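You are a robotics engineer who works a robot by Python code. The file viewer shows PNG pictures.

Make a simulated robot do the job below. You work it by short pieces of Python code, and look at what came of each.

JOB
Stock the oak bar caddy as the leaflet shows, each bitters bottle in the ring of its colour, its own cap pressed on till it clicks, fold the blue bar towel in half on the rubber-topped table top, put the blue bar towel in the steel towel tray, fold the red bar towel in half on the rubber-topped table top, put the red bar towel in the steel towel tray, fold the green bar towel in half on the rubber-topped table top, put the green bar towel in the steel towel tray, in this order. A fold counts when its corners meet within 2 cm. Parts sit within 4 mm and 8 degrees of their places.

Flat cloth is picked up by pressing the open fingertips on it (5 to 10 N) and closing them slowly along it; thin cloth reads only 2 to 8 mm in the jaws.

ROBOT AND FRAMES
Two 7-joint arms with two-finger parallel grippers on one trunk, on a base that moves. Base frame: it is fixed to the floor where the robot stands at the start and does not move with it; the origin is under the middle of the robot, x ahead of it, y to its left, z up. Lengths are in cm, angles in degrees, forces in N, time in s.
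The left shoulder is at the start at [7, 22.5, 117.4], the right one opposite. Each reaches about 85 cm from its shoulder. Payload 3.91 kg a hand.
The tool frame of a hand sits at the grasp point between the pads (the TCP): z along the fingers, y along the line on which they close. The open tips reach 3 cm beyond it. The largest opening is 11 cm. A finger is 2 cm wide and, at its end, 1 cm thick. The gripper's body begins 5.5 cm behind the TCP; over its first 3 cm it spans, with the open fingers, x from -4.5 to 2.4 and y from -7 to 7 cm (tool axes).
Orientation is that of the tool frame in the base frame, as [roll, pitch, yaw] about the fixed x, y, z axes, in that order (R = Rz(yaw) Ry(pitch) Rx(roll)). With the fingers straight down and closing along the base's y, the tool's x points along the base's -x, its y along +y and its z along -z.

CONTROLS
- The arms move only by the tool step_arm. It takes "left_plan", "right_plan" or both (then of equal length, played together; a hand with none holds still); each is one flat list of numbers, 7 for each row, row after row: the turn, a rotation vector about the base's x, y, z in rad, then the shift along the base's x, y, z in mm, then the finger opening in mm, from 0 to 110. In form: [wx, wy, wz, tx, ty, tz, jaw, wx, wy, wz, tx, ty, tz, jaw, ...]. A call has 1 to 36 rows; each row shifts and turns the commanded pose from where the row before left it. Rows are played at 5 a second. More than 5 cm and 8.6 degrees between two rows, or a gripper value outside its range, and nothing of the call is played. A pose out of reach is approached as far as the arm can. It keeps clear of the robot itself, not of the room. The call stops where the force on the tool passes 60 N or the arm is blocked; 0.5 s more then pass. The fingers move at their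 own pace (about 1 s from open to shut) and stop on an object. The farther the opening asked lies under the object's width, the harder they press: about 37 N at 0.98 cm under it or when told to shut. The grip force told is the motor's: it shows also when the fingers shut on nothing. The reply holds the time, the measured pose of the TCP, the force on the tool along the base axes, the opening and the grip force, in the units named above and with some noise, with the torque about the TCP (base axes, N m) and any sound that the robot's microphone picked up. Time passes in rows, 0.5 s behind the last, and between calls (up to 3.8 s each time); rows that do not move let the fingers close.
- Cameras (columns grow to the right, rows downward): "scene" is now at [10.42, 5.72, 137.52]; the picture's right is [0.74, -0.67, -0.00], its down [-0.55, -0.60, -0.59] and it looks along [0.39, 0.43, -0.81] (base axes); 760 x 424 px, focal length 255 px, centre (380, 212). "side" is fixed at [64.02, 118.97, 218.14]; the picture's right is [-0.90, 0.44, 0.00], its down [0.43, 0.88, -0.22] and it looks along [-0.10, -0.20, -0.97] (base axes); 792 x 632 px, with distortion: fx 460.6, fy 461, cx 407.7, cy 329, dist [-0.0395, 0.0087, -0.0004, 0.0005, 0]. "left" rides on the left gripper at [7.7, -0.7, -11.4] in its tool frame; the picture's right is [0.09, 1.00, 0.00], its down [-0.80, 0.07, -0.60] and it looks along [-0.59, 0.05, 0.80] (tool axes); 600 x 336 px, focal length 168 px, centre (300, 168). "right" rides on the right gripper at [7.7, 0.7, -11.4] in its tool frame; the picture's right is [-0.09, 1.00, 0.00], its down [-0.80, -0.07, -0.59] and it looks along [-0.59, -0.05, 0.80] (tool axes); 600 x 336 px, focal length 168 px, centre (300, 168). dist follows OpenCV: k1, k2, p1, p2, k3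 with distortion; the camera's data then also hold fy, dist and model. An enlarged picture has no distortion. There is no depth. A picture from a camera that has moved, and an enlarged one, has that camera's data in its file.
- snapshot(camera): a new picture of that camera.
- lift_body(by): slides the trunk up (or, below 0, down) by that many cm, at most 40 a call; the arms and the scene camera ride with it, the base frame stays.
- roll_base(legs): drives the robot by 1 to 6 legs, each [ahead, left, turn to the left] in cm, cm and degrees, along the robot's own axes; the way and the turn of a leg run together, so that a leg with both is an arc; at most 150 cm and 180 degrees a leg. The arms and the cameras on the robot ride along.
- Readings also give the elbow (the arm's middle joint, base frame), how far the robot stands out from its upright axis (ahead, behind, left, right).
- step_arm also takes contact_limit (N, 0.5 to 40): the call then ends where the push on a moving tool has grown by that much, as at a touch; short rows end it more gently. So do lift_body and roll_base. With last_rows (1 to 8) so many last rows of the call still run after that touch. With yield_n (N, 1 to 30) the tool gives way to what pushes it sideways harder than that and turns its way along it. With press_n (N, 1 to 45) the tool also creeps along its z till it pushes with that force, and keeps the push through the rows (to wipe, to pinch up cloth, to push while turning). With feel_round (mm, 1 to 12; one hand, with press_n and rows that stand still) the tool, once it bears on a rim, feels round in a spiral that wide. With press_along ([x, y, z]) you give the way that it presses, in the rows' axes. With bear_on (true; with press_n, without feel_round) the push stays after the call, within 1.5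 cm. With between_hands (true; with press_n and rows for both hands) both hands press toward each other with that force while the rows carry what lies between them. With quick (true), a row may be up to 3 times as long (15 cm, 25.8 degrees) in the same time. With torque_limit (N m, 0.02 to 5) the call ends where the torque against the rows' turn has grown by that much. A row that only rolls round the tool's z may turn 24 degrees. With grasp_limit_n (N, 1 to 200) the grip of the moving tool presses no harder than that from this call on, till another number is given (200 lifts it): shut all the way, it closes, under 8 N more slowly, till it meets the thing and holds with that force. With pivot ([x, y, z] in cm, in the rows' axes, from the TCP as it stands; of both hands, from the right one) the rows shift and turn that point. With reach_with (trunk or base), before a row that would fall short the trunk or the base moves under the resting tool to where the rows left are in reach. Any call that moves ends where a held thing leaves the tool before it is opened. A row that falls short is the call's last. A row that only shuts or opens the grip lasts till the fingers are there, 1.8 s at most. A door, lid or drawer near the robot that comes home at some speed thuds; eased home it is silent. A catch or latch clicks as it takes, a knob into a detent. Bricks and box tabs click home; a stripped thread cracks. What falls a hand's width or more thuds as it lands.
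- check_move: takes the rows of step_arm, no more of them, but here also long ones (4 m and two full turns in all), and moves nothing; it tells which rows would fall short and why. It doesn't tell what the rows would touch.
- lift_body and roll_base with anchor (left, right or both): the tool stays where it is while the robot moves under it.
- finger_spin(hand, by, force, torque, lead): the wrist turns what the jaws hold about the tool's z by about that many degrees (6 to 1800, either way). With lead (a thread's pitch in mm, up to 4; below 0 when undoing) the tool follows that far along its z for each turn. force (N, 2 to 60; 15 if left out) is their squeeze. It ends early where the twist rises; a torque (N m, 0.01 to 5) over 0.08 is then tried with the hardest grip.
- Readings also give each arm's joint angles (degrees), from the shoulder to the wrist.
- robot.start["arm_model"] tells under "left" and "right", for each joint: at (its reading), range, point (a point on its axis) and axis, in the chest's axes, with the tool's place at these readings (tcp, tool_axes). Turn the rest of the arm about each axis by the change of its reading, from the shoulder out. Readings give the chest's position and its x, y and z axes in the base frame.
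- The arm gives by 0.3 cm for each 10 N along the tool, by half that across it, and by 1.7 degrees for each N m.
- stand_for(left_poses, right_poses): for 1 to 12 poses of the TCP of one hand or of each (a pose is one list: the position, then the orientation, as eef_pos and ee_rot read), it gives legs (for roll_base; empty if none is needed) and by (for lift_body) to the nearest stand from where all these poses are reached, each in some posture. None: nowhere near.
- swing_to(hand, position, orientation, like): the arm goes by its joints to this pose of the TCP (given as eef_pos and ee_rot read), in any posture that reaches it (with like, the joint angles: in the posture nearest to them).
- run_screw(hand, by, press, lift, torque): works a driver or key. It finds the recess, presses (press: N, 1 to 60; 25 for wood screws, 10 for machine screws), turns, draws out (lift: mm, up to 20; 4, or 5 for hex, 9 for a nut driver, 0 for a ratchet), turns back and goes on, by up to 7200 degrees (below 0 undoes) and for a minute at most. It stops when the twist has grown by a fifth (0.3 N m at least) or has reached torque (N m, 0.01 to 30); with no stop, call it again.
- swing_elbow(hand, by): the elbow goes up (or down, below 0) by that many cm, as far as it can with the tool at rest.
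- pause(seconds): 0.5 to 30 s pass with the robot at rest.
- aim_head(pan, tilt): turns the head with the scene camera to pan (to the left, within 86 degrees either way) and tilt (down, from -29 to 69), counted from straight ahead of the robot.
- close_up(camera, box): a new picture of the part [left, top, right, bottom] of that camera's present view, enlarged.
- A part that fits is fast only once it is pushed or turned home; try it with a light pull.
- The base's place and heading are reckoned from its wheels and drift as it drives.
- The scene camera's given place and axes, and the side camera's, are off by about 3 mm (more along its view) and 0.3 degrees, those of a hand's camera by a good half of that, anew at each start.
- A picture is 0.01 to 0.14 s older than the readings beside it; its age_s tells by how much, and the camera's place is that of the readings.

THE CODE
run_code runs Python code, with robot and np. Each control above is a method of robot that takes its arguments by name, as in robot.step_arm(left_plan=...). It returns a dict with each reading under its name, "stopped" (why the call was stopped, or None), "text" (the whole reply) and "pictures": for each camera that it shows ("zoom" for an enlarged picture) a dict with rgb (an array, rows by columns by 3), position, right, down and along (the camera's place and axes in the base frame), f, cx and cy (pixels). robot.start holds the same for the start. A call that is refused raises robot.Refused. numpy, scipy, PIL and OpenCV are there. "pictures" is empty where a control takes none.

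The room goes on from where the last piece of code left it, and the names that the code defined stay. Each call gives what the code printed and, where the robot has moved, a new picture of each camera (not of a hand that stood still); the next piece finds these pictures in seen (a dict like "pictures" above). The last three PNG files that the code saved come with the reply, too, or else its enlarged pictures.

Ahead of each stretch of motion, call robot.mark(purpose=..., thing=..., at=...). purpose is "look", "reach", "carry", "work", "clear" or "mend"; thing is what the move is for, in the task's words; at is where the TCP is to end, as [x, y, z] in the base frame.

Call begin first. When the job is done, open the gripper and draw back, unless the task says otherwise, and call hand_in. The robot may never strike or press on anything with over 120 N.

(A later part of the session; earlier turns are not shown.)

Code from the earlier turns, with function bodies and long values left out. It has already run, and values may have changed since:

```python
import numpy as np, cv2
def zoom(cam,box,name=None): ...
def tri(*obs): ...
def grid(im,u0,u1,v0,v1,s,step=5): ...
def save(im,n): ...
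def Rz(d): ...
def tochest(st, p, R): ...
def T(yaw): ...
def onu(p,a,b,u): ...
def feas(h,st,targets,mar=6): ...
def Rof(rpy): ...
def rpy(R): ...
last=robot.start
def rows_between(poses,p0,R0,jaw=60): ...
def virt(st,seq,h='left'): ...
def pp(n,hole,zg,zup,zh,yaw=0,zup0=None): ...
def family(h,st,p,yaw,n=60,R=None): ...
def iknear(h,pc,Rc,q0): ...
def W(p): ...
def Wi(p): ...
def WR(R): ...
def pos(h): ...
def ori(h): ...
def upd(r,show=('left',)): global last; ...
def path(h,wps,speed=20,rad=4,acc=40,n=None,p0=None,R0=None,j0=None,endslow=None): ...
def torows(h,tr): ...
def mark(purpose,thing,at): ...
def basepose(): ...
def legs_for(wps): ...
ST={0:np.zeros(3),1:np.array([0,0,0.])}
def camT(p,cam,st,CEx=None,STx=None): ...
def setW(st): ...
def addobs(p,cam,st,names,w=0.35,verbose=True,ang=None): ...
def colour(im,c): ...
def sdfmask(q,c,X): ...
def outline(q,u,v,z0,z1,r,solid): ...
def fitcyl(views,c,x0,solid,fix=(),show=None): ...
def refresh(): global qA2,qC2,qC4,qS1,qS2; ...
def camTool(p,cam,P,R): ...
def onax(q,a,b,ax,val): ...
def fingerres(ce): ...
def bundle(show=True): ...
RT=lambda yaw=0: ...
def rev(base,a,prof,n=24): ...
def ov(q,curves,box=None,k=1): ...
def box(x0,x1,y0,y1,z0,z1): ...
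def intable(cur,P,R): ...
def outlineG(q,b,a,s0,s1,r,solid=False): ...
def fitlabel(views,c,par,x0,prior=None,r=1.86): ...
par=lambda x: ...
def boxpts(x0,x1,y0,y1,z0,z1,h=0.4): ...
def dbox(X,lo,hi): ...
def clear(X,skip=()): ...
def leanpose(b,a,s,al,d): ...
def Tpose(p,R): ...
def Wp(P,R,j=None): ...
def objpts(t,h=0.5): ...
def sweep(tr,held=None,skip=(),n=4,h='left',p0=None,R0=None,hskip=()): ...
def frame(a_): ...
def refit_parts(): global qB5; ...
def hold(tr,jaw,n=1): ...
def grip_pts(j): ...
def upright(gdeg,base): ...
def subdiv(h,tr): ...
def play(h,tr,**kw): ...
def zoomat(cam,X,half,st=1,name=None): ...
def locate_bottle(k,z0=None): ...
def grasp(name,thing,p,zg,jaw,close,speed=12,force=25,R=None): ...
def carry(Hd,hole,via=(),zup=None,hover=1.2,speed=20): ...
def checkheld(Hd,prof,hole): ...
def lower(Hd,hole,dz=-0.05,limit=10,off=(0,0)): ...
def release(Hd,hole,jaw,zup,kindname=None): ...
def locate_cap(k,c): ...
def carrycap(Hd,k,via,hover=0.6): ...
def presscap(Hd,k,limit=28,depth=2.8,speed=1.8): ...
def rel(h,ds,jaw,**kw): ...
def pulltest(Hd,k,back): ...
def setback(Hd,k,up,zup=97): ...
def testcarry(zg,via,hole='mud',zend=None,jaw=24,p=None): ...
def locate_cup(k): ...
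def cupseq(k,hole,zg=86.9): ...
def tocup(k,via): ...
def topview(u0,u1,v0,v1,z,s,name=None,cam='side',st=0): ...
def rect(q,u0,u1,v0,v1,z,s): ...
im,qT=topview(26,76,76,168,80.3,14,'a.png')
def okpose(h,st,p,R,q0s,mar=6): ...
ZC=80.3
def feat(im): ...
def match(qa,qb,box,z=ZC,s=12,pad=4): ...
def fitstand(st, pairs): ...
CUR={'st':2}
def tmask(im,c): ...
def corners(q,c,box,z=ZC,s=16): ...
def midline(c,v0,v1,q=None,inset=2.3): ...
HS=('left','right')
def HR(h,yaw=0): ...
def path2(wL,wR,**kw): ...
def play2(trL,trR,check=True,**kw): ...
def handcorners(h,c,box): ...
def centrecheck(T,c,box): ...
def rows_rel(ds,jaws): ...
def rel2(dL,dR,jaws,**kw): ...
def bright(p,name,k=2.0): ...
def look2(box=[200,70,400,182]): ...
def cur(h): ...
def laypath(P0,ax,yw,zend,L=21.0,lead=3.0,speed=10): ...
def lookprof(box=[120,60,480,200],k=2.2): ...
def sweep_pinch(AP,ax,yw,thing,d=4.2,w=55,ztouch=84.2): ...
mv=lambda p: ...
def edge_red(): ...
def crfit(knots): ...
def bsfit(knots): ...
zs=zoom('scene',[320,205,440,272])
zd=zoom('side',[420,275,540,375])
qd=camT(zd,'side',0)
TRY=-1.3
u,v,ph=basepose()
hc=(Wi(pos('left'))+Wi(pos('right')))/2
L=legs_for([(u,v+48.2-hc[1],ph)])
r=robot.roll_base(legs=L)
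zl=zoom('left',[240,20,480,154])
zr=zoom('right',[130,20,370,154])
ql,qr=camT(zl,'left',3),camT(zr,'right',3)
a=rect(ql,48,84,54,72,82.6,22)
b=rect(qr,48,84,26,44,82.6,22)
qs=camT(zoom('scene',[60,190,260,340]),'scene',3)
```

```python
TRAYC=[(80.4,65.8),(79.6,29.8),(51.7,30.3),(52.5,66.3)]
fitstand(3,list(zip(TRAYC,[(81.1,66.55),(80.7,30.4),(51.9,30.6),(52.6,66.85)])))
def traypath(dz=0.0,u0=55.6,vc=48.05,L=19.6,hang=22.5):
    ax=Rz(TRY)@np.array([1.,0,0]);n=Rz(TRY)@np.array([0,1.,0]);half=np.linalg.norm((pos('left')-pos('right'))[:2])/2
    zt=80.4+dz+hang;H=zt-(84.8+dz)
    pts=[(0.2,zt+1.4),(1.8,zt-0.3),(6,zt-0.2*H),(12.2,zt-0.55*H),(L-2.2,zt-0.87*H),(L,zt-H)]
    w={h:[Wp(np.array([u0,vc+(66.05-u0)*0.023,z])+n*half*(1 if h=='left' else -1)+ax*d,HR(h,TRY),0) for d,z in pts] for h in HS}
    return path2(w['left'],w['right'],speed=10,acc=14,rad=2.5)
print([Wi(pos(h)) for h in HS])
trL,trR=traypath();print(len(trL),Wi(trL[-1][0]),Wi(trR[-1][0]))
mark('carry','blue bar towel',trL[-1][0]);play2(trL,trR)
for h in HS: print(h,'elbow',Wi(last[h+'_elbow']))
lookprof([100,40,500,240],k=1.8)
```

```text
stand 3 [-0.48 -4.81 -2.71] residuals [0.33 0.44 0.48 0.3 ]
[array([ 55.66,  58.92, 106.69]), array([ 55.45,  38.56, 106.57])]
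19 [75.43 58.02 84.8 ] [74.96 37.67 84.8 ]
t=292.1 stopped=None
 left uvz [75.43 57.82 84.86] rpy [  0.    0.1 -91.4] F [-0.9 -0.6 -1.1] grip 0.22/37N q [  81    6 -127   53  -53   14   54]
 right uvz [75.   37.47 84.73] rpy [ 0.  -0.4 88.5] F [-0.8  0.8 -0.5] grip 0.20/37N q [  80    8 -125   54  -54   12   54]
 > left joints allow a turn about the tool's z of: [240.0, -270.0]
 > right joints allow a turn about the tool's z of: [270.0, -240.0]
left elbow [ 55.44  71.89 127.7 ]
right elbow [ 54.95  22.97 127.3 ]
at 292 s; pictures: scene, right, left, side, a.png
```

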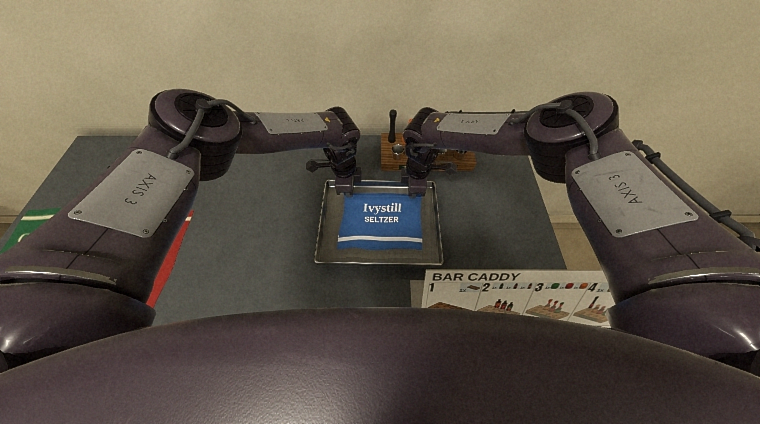

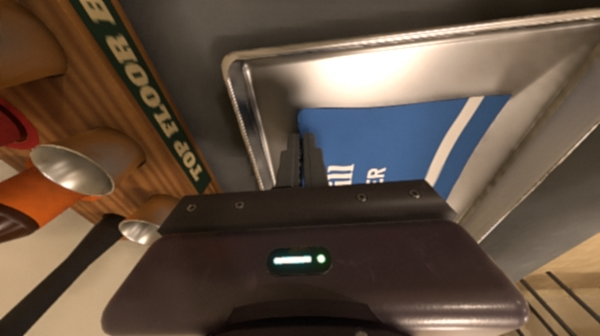

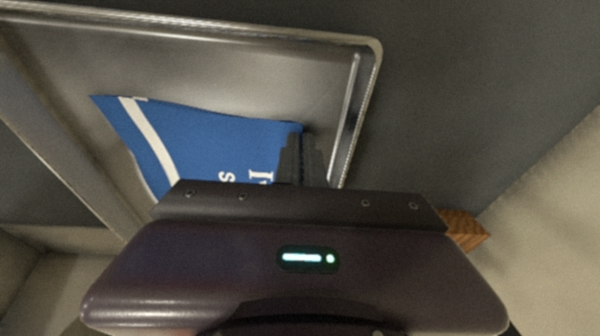

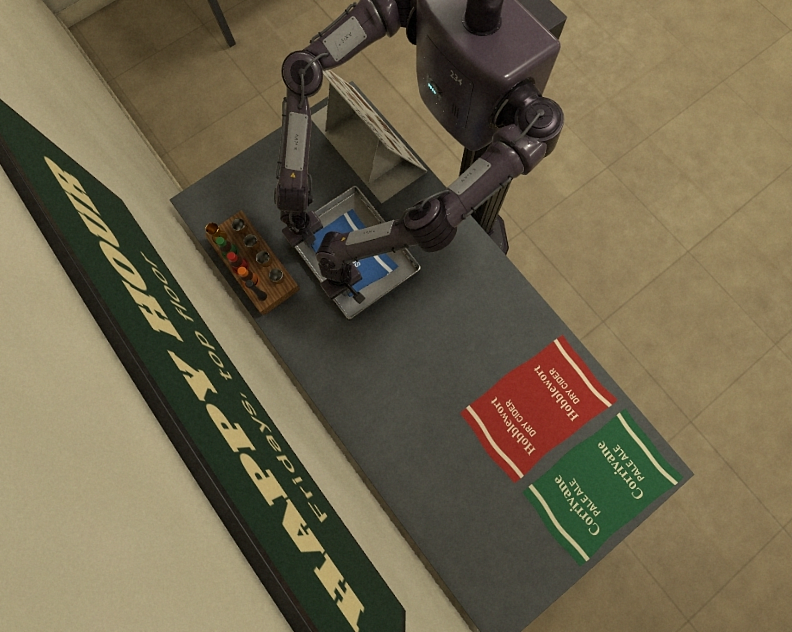

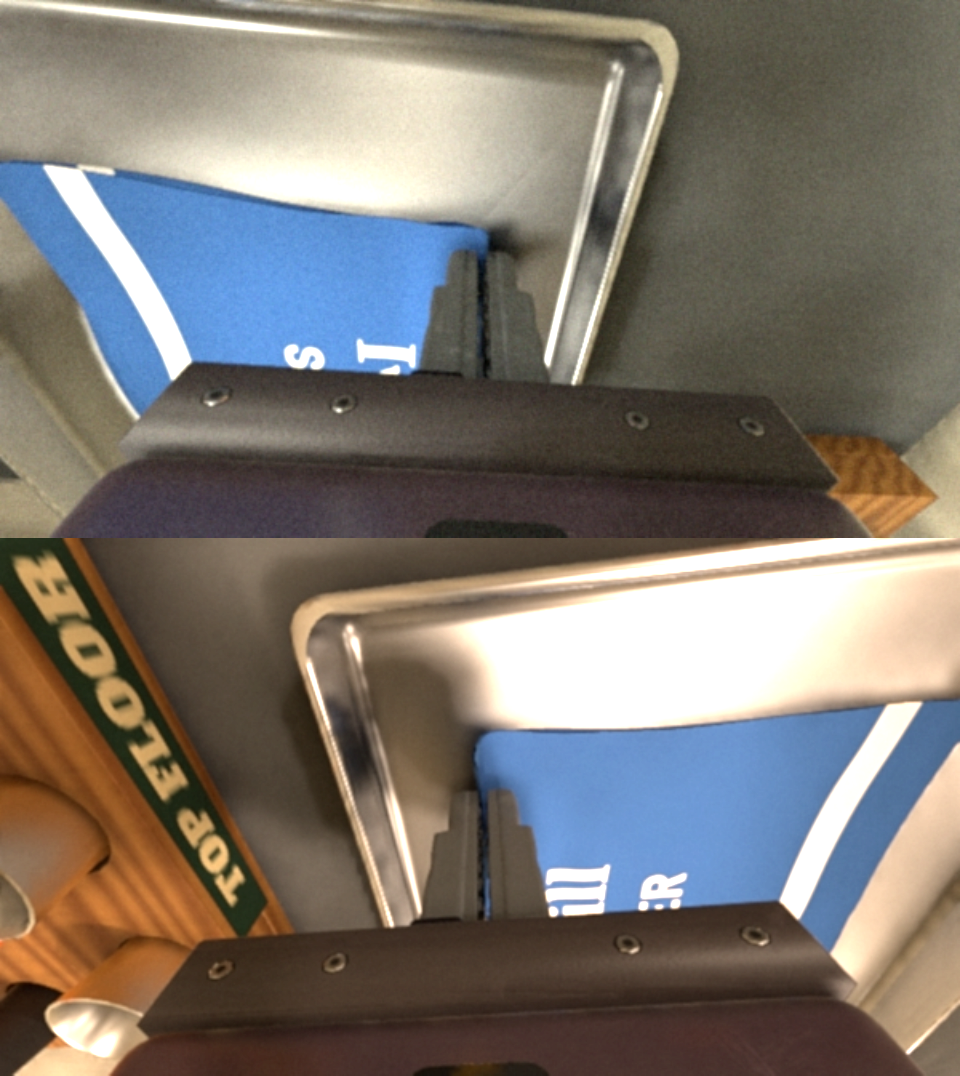

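```python
zl=zoom('left',[80,80,180,136]);zr=zoom('right',[430,80,530,136])
save(np.clip(np.vstack([zl['rgb']*1.7,zr['rgb']*1.7]),0,255).astype(np.uint8),'a.png')
zs=zoom('scene',[325,205,440,269]);qs=camT(zs,'scene',3)
save(np.clip(zs['rgb']*2.0,0,255).astype(np.uint8),'b.png')
zd=zoom('side',[305,195,415,283]);save(np.clip(zd['rgb']*1.8,0,255).astype(np.uint8),'c.png')
```

```text
at 292 s; pictures: a.png, b.png, c.png
```

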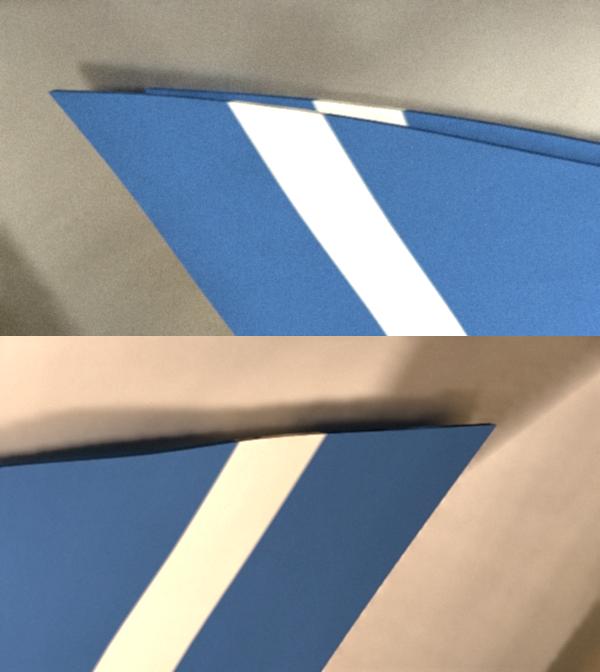

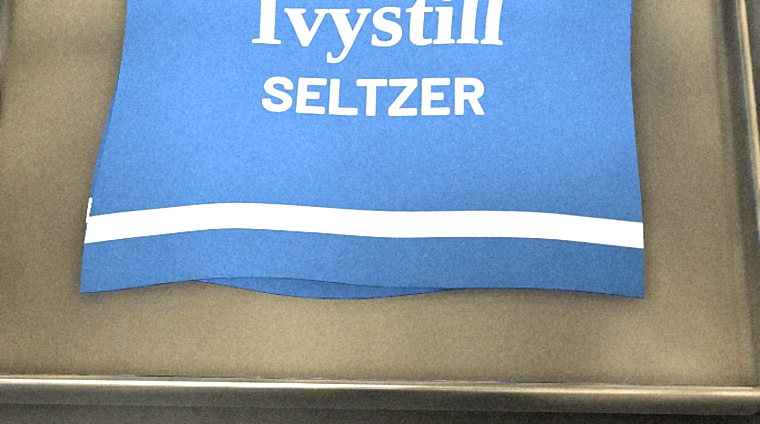

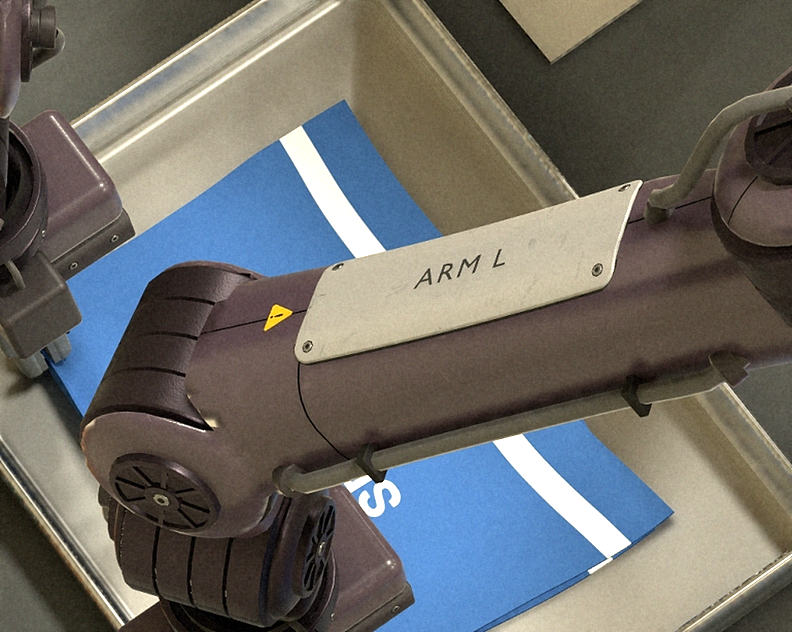

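```python
def release_back(thing,uend=59,zend=93,jend=60):
    P0={h:Wi(pos(h)) for h in HS};out={}
    for h in HS:
        p=P0[h];R=ori(h)
        tr=[(pos(h),R,26.)]*3+path(h,[Wp(p+[0,0,5.5],HR(h,TRY),30),Wp([uend,p[1],zend],HR(h,TRY),jend)],speed=16,acc=22,rad=3.5,j0=26,n=10)
        out[h]=tr
    mark('clear',thing,out['left'][-1][0]);return play2(out['left'],out['right'])
release_back('blue bar towel')
zs=zoom('scene',[305,170,455,270]);qs=camT(zs,'scene',3)
save(grid(np.clip(rect(qs,50,82,28,68,80.6,20)*1.8,0,255).astype(np.uint8),50,82,28,68,20),'b.png')
lookprof([200,40,560,240],k=1.8)
```

```text
t=296.4 stopped=None
 left uvz [58.93 57.88 92.95] rpy [  0.1   0.  -91.4] F [-0.4  1.6 -0.6] grip 5.94/0N q [  91   27 -119  106  -62   -7   76]
 right uvz [58.98 37.55 92.96] rpy [-0.2  0.4 88.9] F [-0.3 -2.1  0.3] grip 6.01/0N q [  91   27 -120  106  -62   -7   78]
 > left joints allow a turn about the tool's z of: [260.0, -100.0]
 > right joints allow a turn about the tool's z of: [100.0, -260.0]
at 296 s; pictures: scene, right, left, side, b.png, a.png
```

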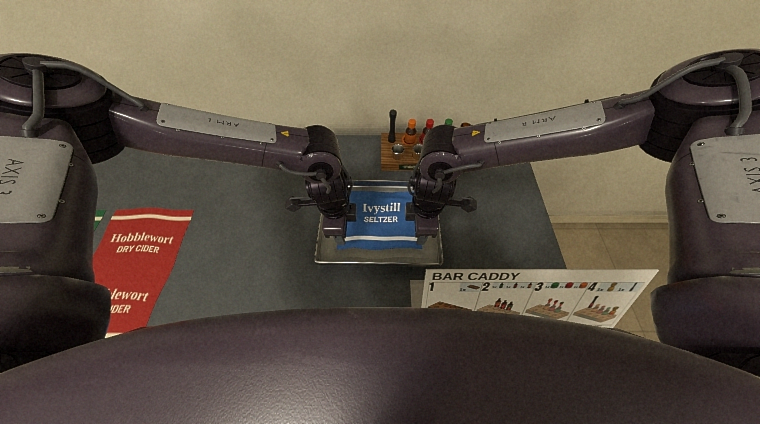

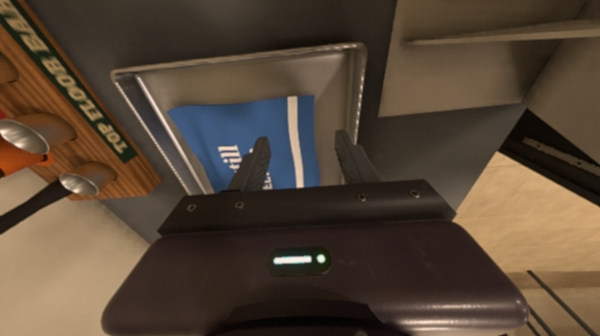

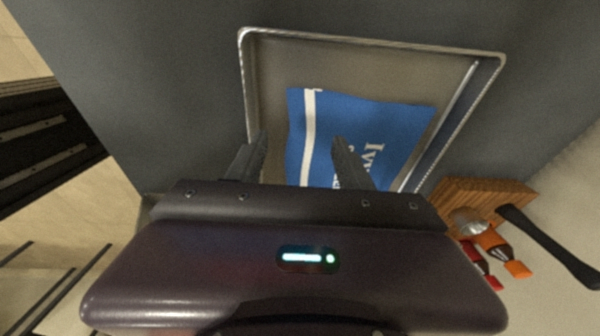

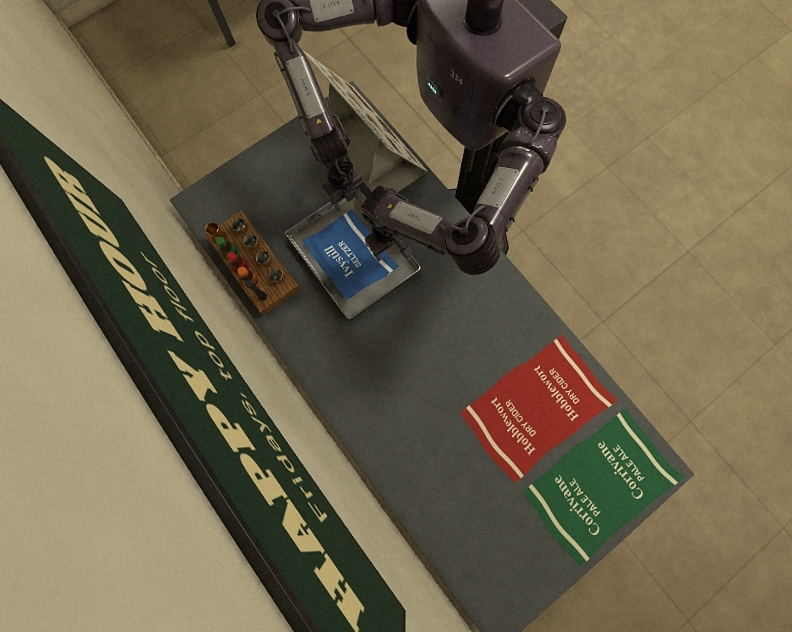

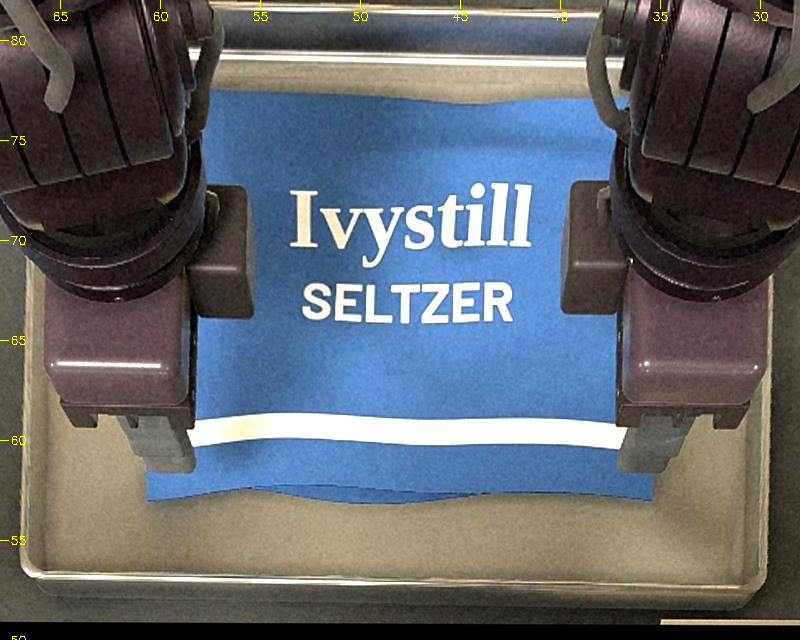

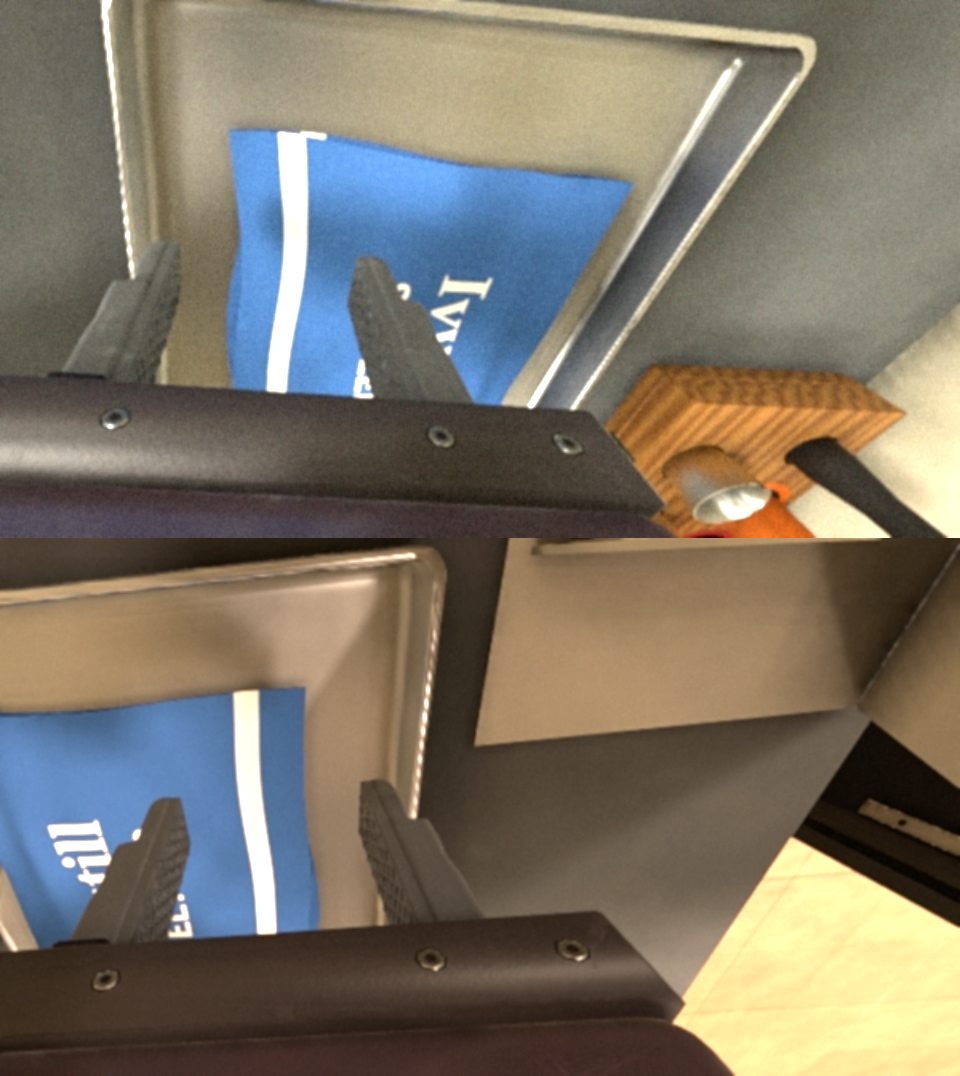

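```python
TR=midline('red',106.5,135.5);print({k:np.round(v,2) for k,v in TR.items() if k!='C'})
vc=(TR['left'][1]+TR['right'][1])/2
L=legs_for([(18.6,vc+0.7,-1.3)]);print(basepose(),L)
mark('reach','red bar towel',W([58.5,TR['left'][1],93]))
r=robot.roll_base(legs=L);upd(r,HS);print(basepose())
ST[4]=ST[3].copy();CUR['st']=4;setW(4)
zs=zoom('scene',[200,170,520,340],'b.png');qs=camT(zs,'scene',4)
for bx in [(58,70,115,127),(58,70,142,160),(42,50,112,130),(42,50,140,160)]: print(bx,match(qT,qs,bx))
```

```text
{'FL': [71.19, 133.12], 'FR': [71.0, 108.31], 'NL': [31.31, 134.19], 'NR': [31.19, 109.25]}
{'left': array([ 51.42, 130.97]), 'right': array([ 50.89, 110.15]), 'ax': array([ 1.  , -0.03,  0.  ]), 'yaw': np.float64(-1.44), 'ctr': array([ 51.17, 121.22])}
(np.float64(18.68681238788248), np.float64(48.17161576426216), np.float64(-0.21254598424474302)) [[-1.05, 73.09, -1.09]]
t=300.8 stopped=None
 left uvz [ 58.8  131.01  92.95] rpy [  0.1   0.1 -91.7] F [-1.9  1.6 -0.2] grip 5.94/0N q [  91   27 -119  106  -62   -7   76]
 right uvz [ 58.73 110.74  92.95] rpy [-0.2  0.3 88.6] F [-1.6  0.  -0.9] grip 6.01/0N q [  92   27 -120  106  -62   -7   78]
(np.float64(18.49171633627596), np.float64(121.49784870671357), np.float64(-0.512545984244742))
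(58, 70, 115, 127) (array([-0.6 ,  0.53]), 0.9675385355949402)
(58, 70, 142, 160) (array([-0.94,  0.53]), 0.9641509652137756)
(42, 50, 112, 130) (array([-0.63,  0.33]), 0.9600857496261597)
(42, 50, 140, 160) (array([-0.95,  0.35]), 0.958302915096283)
at 301 s; pictures: scene, right, left, side, b.png
```

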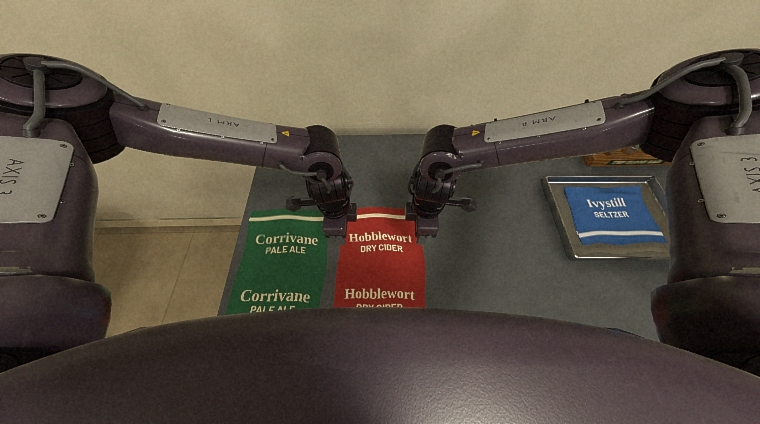

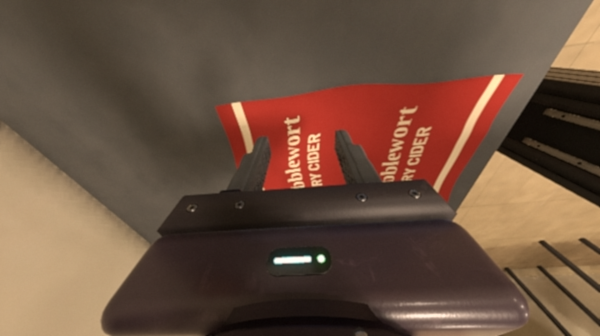

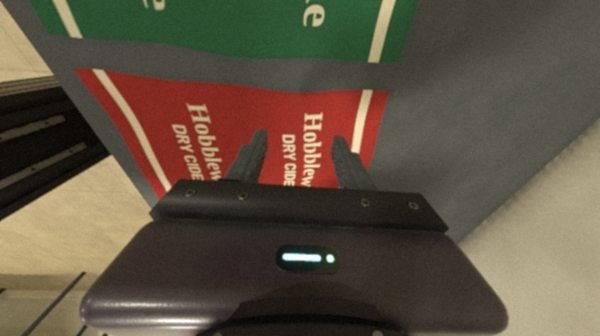

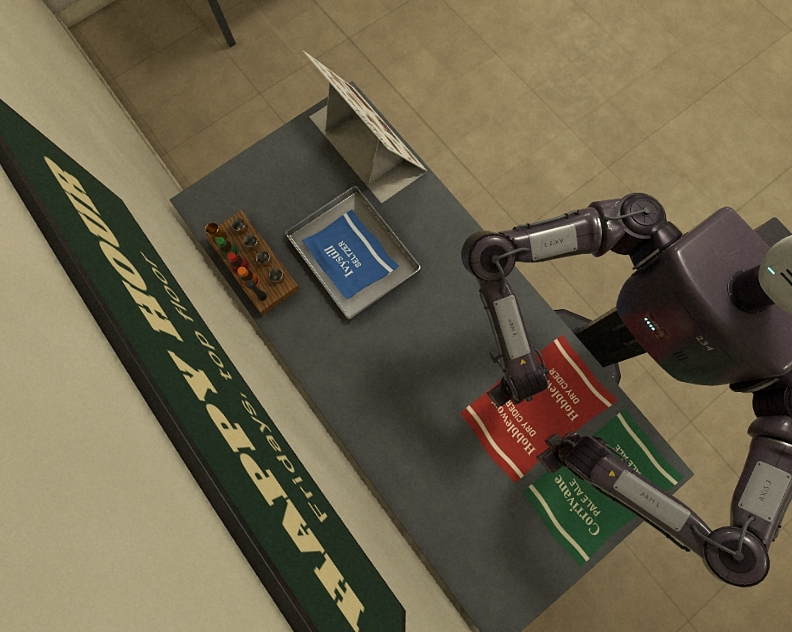

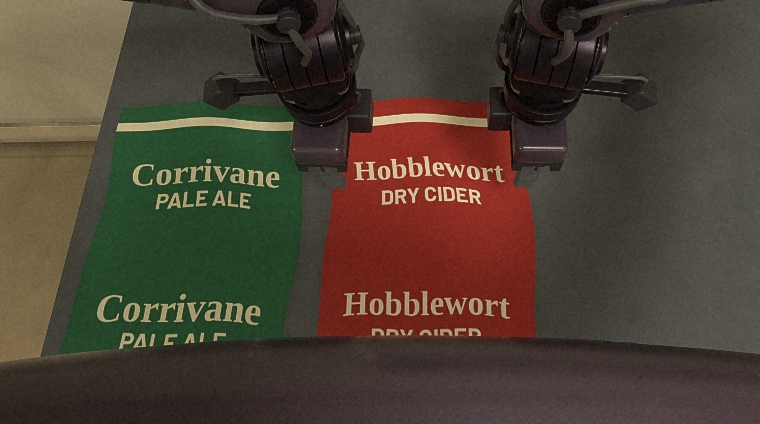

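```python
def register(k,boxes,zbox):
    z=zoom('scene',zbox);q=camT(z,'scene',k);pairs=[]
    for bx in boxes:
        d,s=match(qT,q,bx);c=np.array([(bx[0]+bx[1])/2,(bx[2]+bx[3])/2]);print(bx,d,round(s,2))
        if s>0.7: pairs.append((c,c+d))
    fitstand(k,pairs);q=camT(z,'scene',k);print([match(qT,q,bx)[0] for bx in boxes])
register(4,[(58,70,115,127),(58,70,142,160),(42,50,112,130),(42,50,140,160)],[200,170,520,340])
print(basepose())
def handcorners2(h,c,box):
    P=[]
    for b in ([40,40,300,186],[290,40,550,186]):
        z=zoom(h,b);q=camT(z,h,CUR['st']);m=tmask(z['rgb'],c) if c!='red' else ((z['rgb'][...,0].astype(float)-z['rgb'][...,1])/(z['rgb'].astype(float).sum(-1)+1)>0.3)
        m=cv2.morphologyEx(m.astype(np.uint8),cv2.MORPH_OPEN,np.ones((2,2)));yy,xx=np.nonzero(m)
        d=((xx[:,None]-q['cx'])/q['f'])*q['right']+((yy[:,None]-q['cy'])/q['f'])*q['down']+q['along'];X=q['position']+d*((ZC-q['position'][2])/d[:,2:])
        P.append(X[(X[:,0]>box[0])&(X[:,0]<box[1])&(X[:,1]>box[2])&(X[:,1]<box[3])][:,:2])
    P=np.concatenate(P);sg=1 if h=='left' else -1
    return P[np.argmax(P@[1,sg])],P[np.argmax(P@[-1,sg])]
for h in HS:
    F,N=handcorners2(h,'red',(29,74,105,135.5));k='L' if h=='left' else 'R';print(h,F,N,(F+N)/2-(TR['C']['F'+k]+TR['C']['N'+k])/2)
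```

```text
(58, 70, 115, 127) [-0.6   0.53] 0.97
(58, 70, 142, 160) [-0.94  0.53] 0.96
(42, 50, 112, 130) [-0.63  0.33] 0.96
(42, 50, 140, 160) [-0.95  0.35] 0.96
stand 4 [-1.02 -5.57 -3.34] residuals [0.02 0.01 0.01 0.02]
[array([0.01, 0.02]), array([0.  , 0.03]), array([-0.01,  0.01]), array([-0.02,  0.03])]
(np.float64(19.114145457713914), np.float64(121.4538163367328), np.float64(-1.1366510004231358))
left [ 71.33 133.28] [ 31.48 134.32] [0.16 0.15]
right [ 70.9  108.14] [ 30.7  108.96] [-0.29 -0.23]
at 301 s; pictures: 593_zoom.png, 594_zoom.png, 595_zoom.png
```

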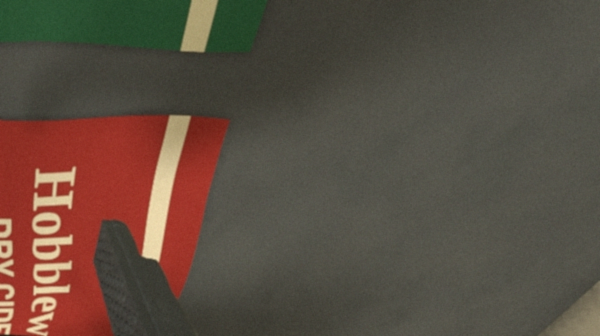

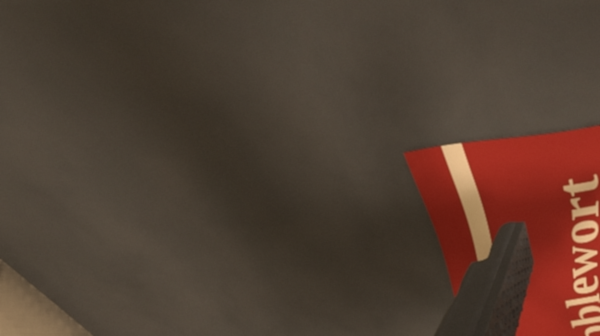

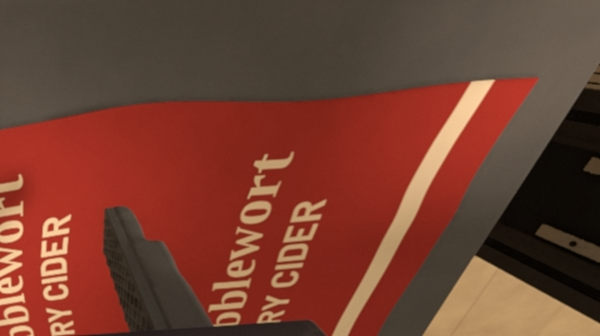

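```python
def flat_pinch(T,PP,thing):
    yw=T['yaw']
    trL,trR=path2(*[[Wp(np.r_[PP[h],88.0],HR(h,yw),60),Wp(np.r_[PP[h],83.6],HR(h,yw),60)] for h in HS],speed=14,acc=20,rad=3.5)
    mark('reach',thing,W(np.r_[PP['left'],83.3]));play2(trL,trR)
    mark('work',thing,W(np.r_[PP['left'],83.3]))
    return rel2([np.zeros(3)]*5,[np.zeros(3)]*5,[60,60,60,0,0],press_n=7,grasp_limit_n=30)
PP={'left':np.array([51.47,131.0]),'right':np.array([50.8,110.1])}
flat_pinch(TR,PP,'red bar towel')
lookprof([100,40,500,240],k=1.8)
```

```text
t=303.0 stopped=None
 left uvz [ 51.43 131.13  83.6 ] rpy [ -0.1   0.2 -91.3] F [-0.3  1.5 -1. ] grip 5.94/0N q [  78   25 -127  107  -52  -22   78]
 right uvz [ 50.75 110.19  83.66] rpy [-0.1  0.3 88.6] F [-1.3 -1.4 -0.1] grip 6.01/0N q [  79   25 -128  108  -52  -22   78]
 > left joints allow a turn about the tool's z of: [260.0, -110.0]
 > right joints allow a turn about the tool's z of: [110.0, -260.0]
t=306.2 stopped=None
 left uvz [ 51.46 131.07  83.15] rpy [  0.   -0.3 -91.7] F [-2.4  0.6  5. ] grip 0.24/37N q [  78   25 -127  106  -51  -22   76]
 right uvz [ 50.89 110.27  83.17] rpy [-0.2  0.2 88.7] F [ 0.6 -2.7  7. ] grip 0.24/37N q [  78   25 -128  106  -51  -22   77]
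 > left joints allow a turn about the tool's z of: [260.0, -110.0]
 > right joints allow a turn about the tool's z of: [110.0, -260.0]
at 306 s; pictures: scene, right, left, side, a.png
```

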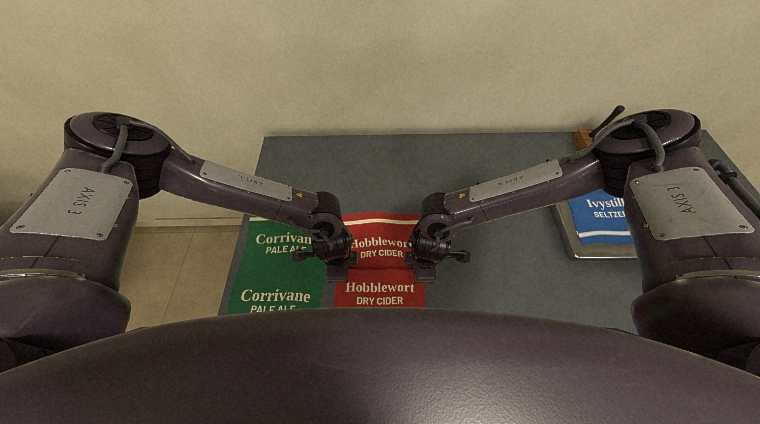

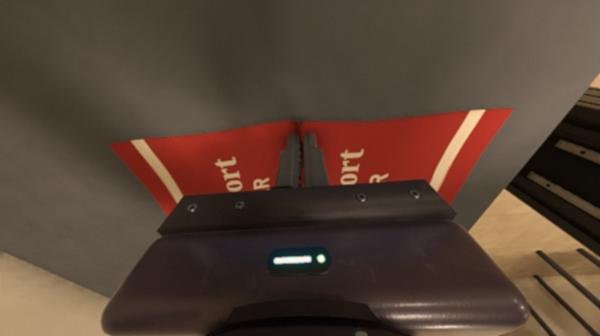

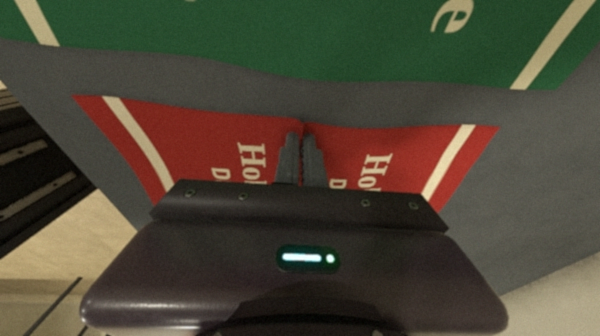

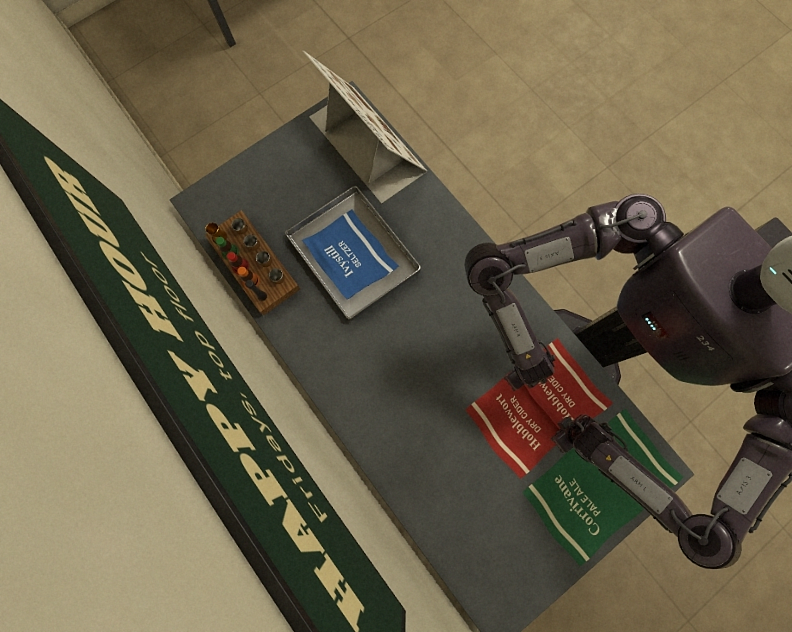

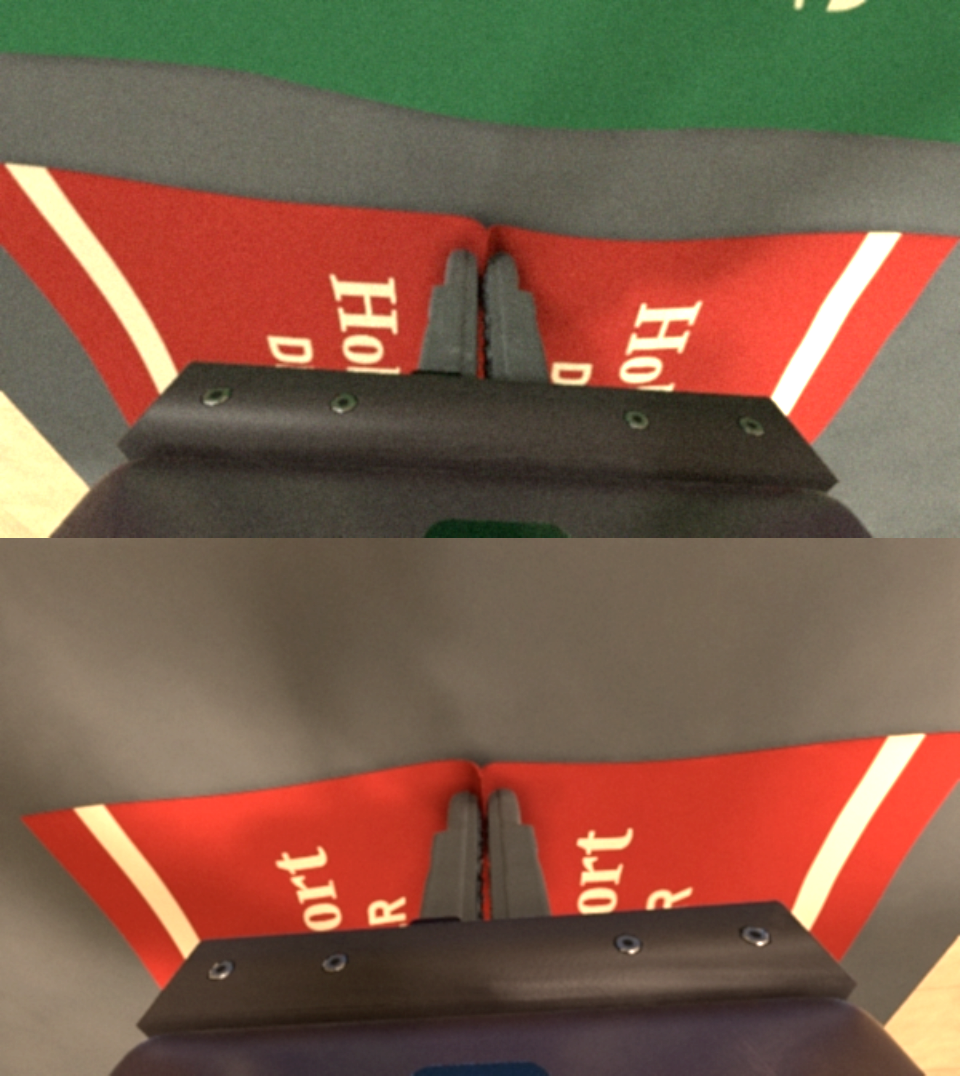

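```python
def lift_lay(T,thing,up=20.8):
    yw=T['yaw'];ax=T['ax']
    P={h:Wi(pos(h)) for h in HS}
    trL,trR=path2(*[[Wp(P[h]+[0,0,up],HR(h,yw),0)] for h in HS],speed=12,acc=16)
    mark('work',thing,trL[-1][0]);r=play2(trL,trR)
    if r['stopped'] or min(last[h+'_grip_width'] for h in HS)<0.12: print('check!');return
    lookprof([160,60,440,217],k=2.0)
    P0={h:P[h]+[0,0,up] for h in HS}
    trL,trR=laypath(P0,ax,yw,84.3,L=20.5)
    mark('work',thing,trL[-1][0]);return play2(trL,trR)
lift_lay(TR,'red bar towel')
zs=zoom('scene',[305,170,455,270]);qs=camT(zs,'scene',4)
save(grid(np.clip(rect(qs,48,80,102,140,80.4,20)*1.8,0,255).astype(np.uint8),48,80,102,140,20),'b.png')
```

```text
t=309.4 stopped=None
 left uvz [ 51.5  131.11 103.67] rpy [ -0.1   0.1 -91.2] F [-1.5  0.3 -1.7] grip 0.24/38N q [ 105   32 -113  132  -70    0   96]
 right uvz [ 50.82 110.23 103.71] rpy [ 0.   0.1 88.8] F [-0.4 -0.5 -0.8] grip 0.24/37N q [ 103   34 -111  132  -73   -1   96]
 > left joints allow a turn about the tool's z of: [280.0, -70.0]
 > right joints allow a turn about the tool's z of: [80.0, -270.0]
t=314.3 stopped=None
 left uvz [ 71.92 130.5   84.27] rpy [  0.1   0.2 -91.2] F [-1.2 -0.3  0.2] grip 0.24/37N q [  80   12 -125   65  -52    6   58]
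 right uvz [ 71.46 109.75  84.38] rpy [-0.2  0.1 88.3] F [-0.2 -1.1  4.8] grip 0.24/37N q [  80   13 -124   66  -53    5   58]
 > left joints allow a turn about the tool's z of: [240.0, -280.0]
 > right joints allow a turn about the tool's z of: [280.0, -240.0]
at 314 s; pictures: scene, right, left, side, a.png, b.png
```

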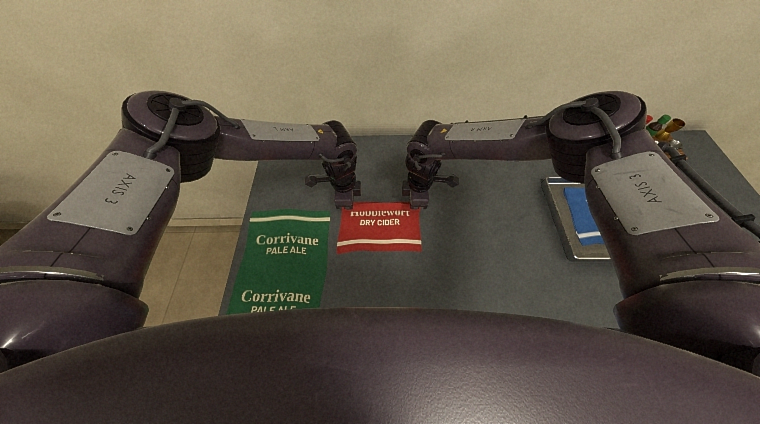

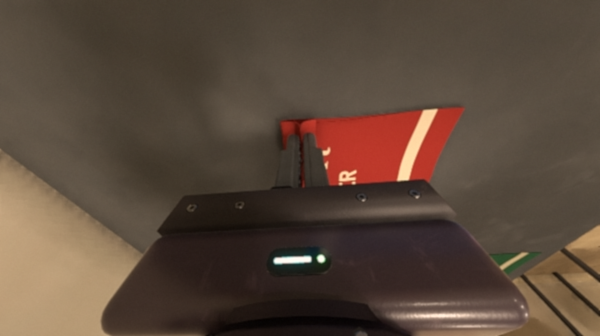

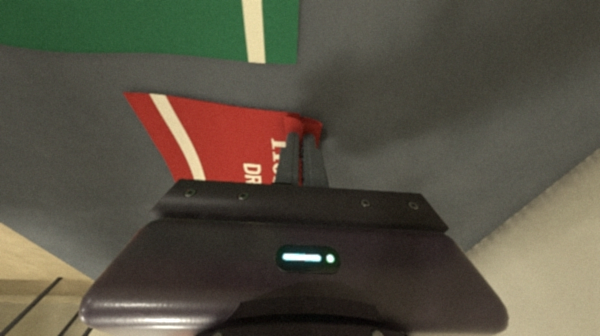

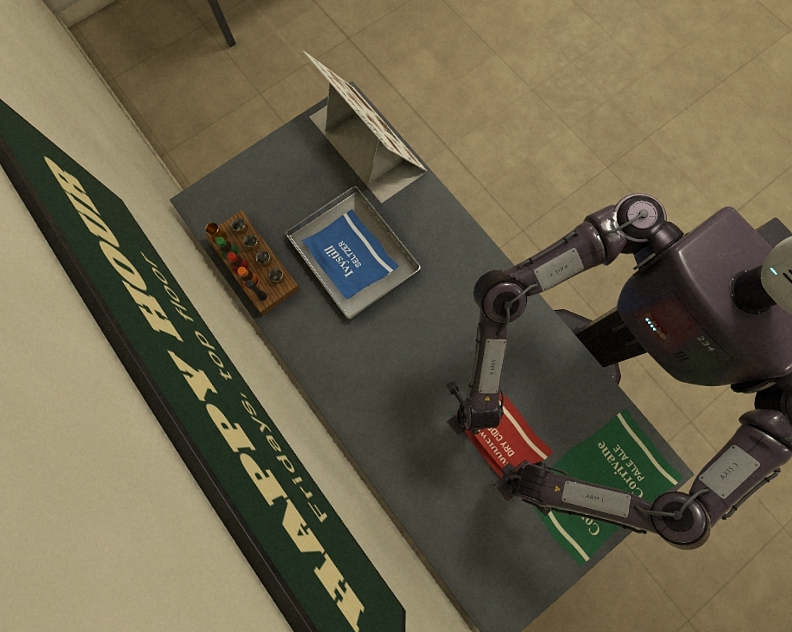

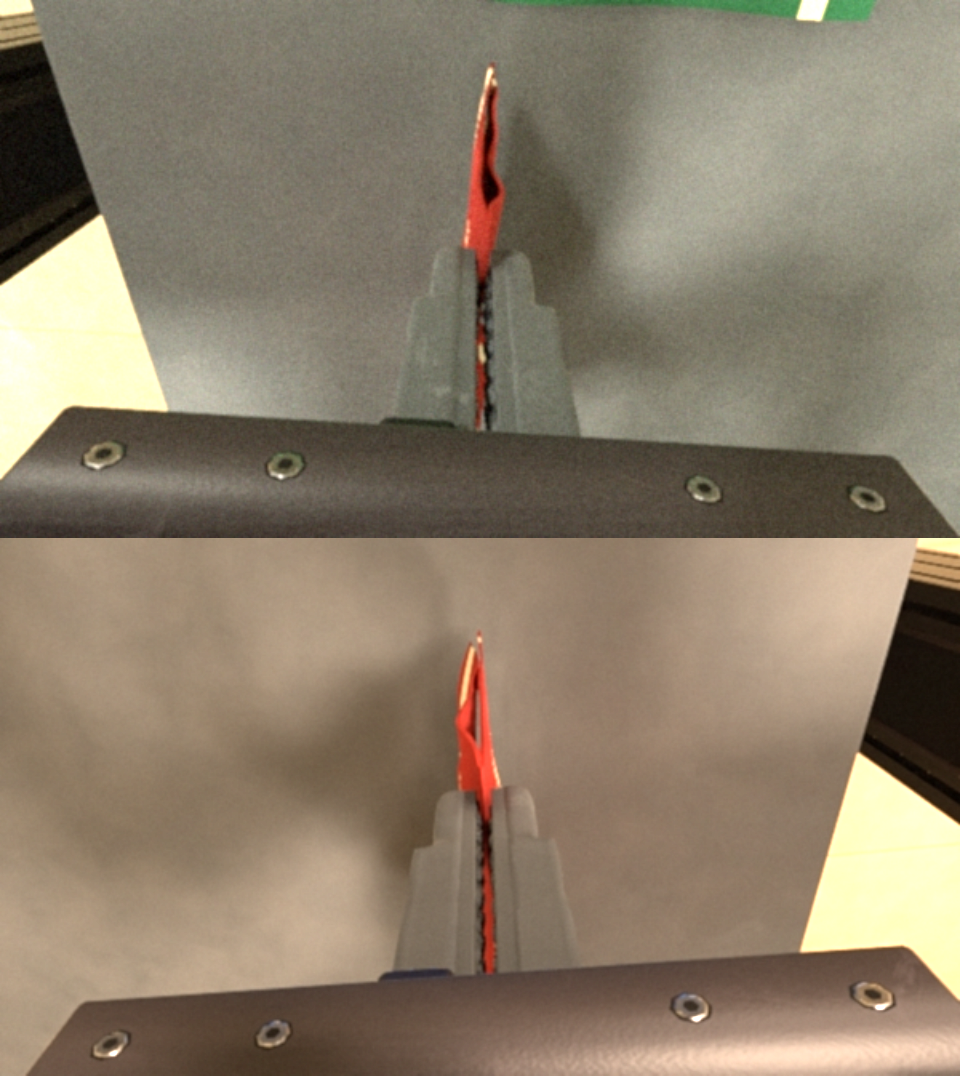

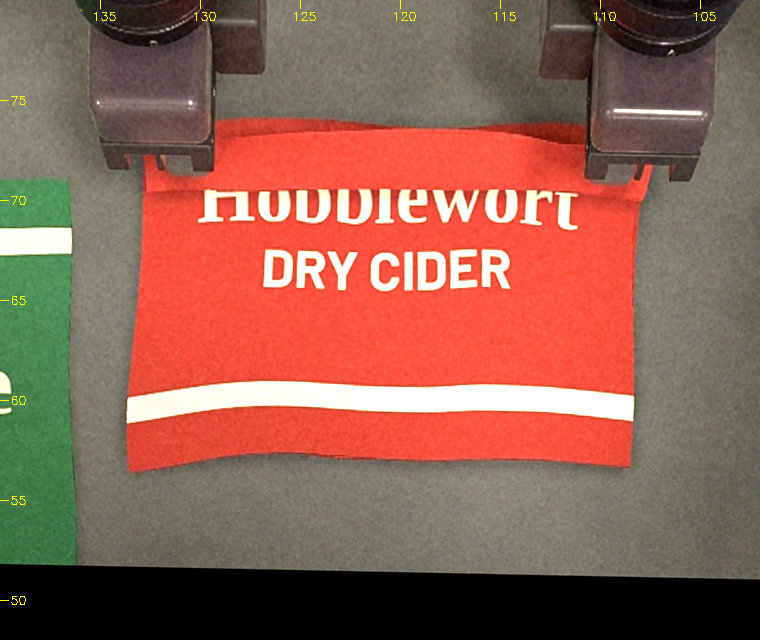

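```python
a=zoom('left',[110,70,350,204]);b=zoom('right',[250,80,490,214])
save(np.clip(np.vstack([cv2.resize(x['rgb'],None,fx=1.6,fy=1.6) for x in (a,b)])*1.5,0,255).astype(np.uint8),'a.png')
a=zoom('left',[255,100,345,150]);b=zoom('right',[255,105,345,155])
save(np.clip(np.vstack([x['rgb'] for x in (a,b)])*1.5,0,255).astype(np.uint8),'b.png')
```

```text
at 314 s; pictures: a.png, b.png
```

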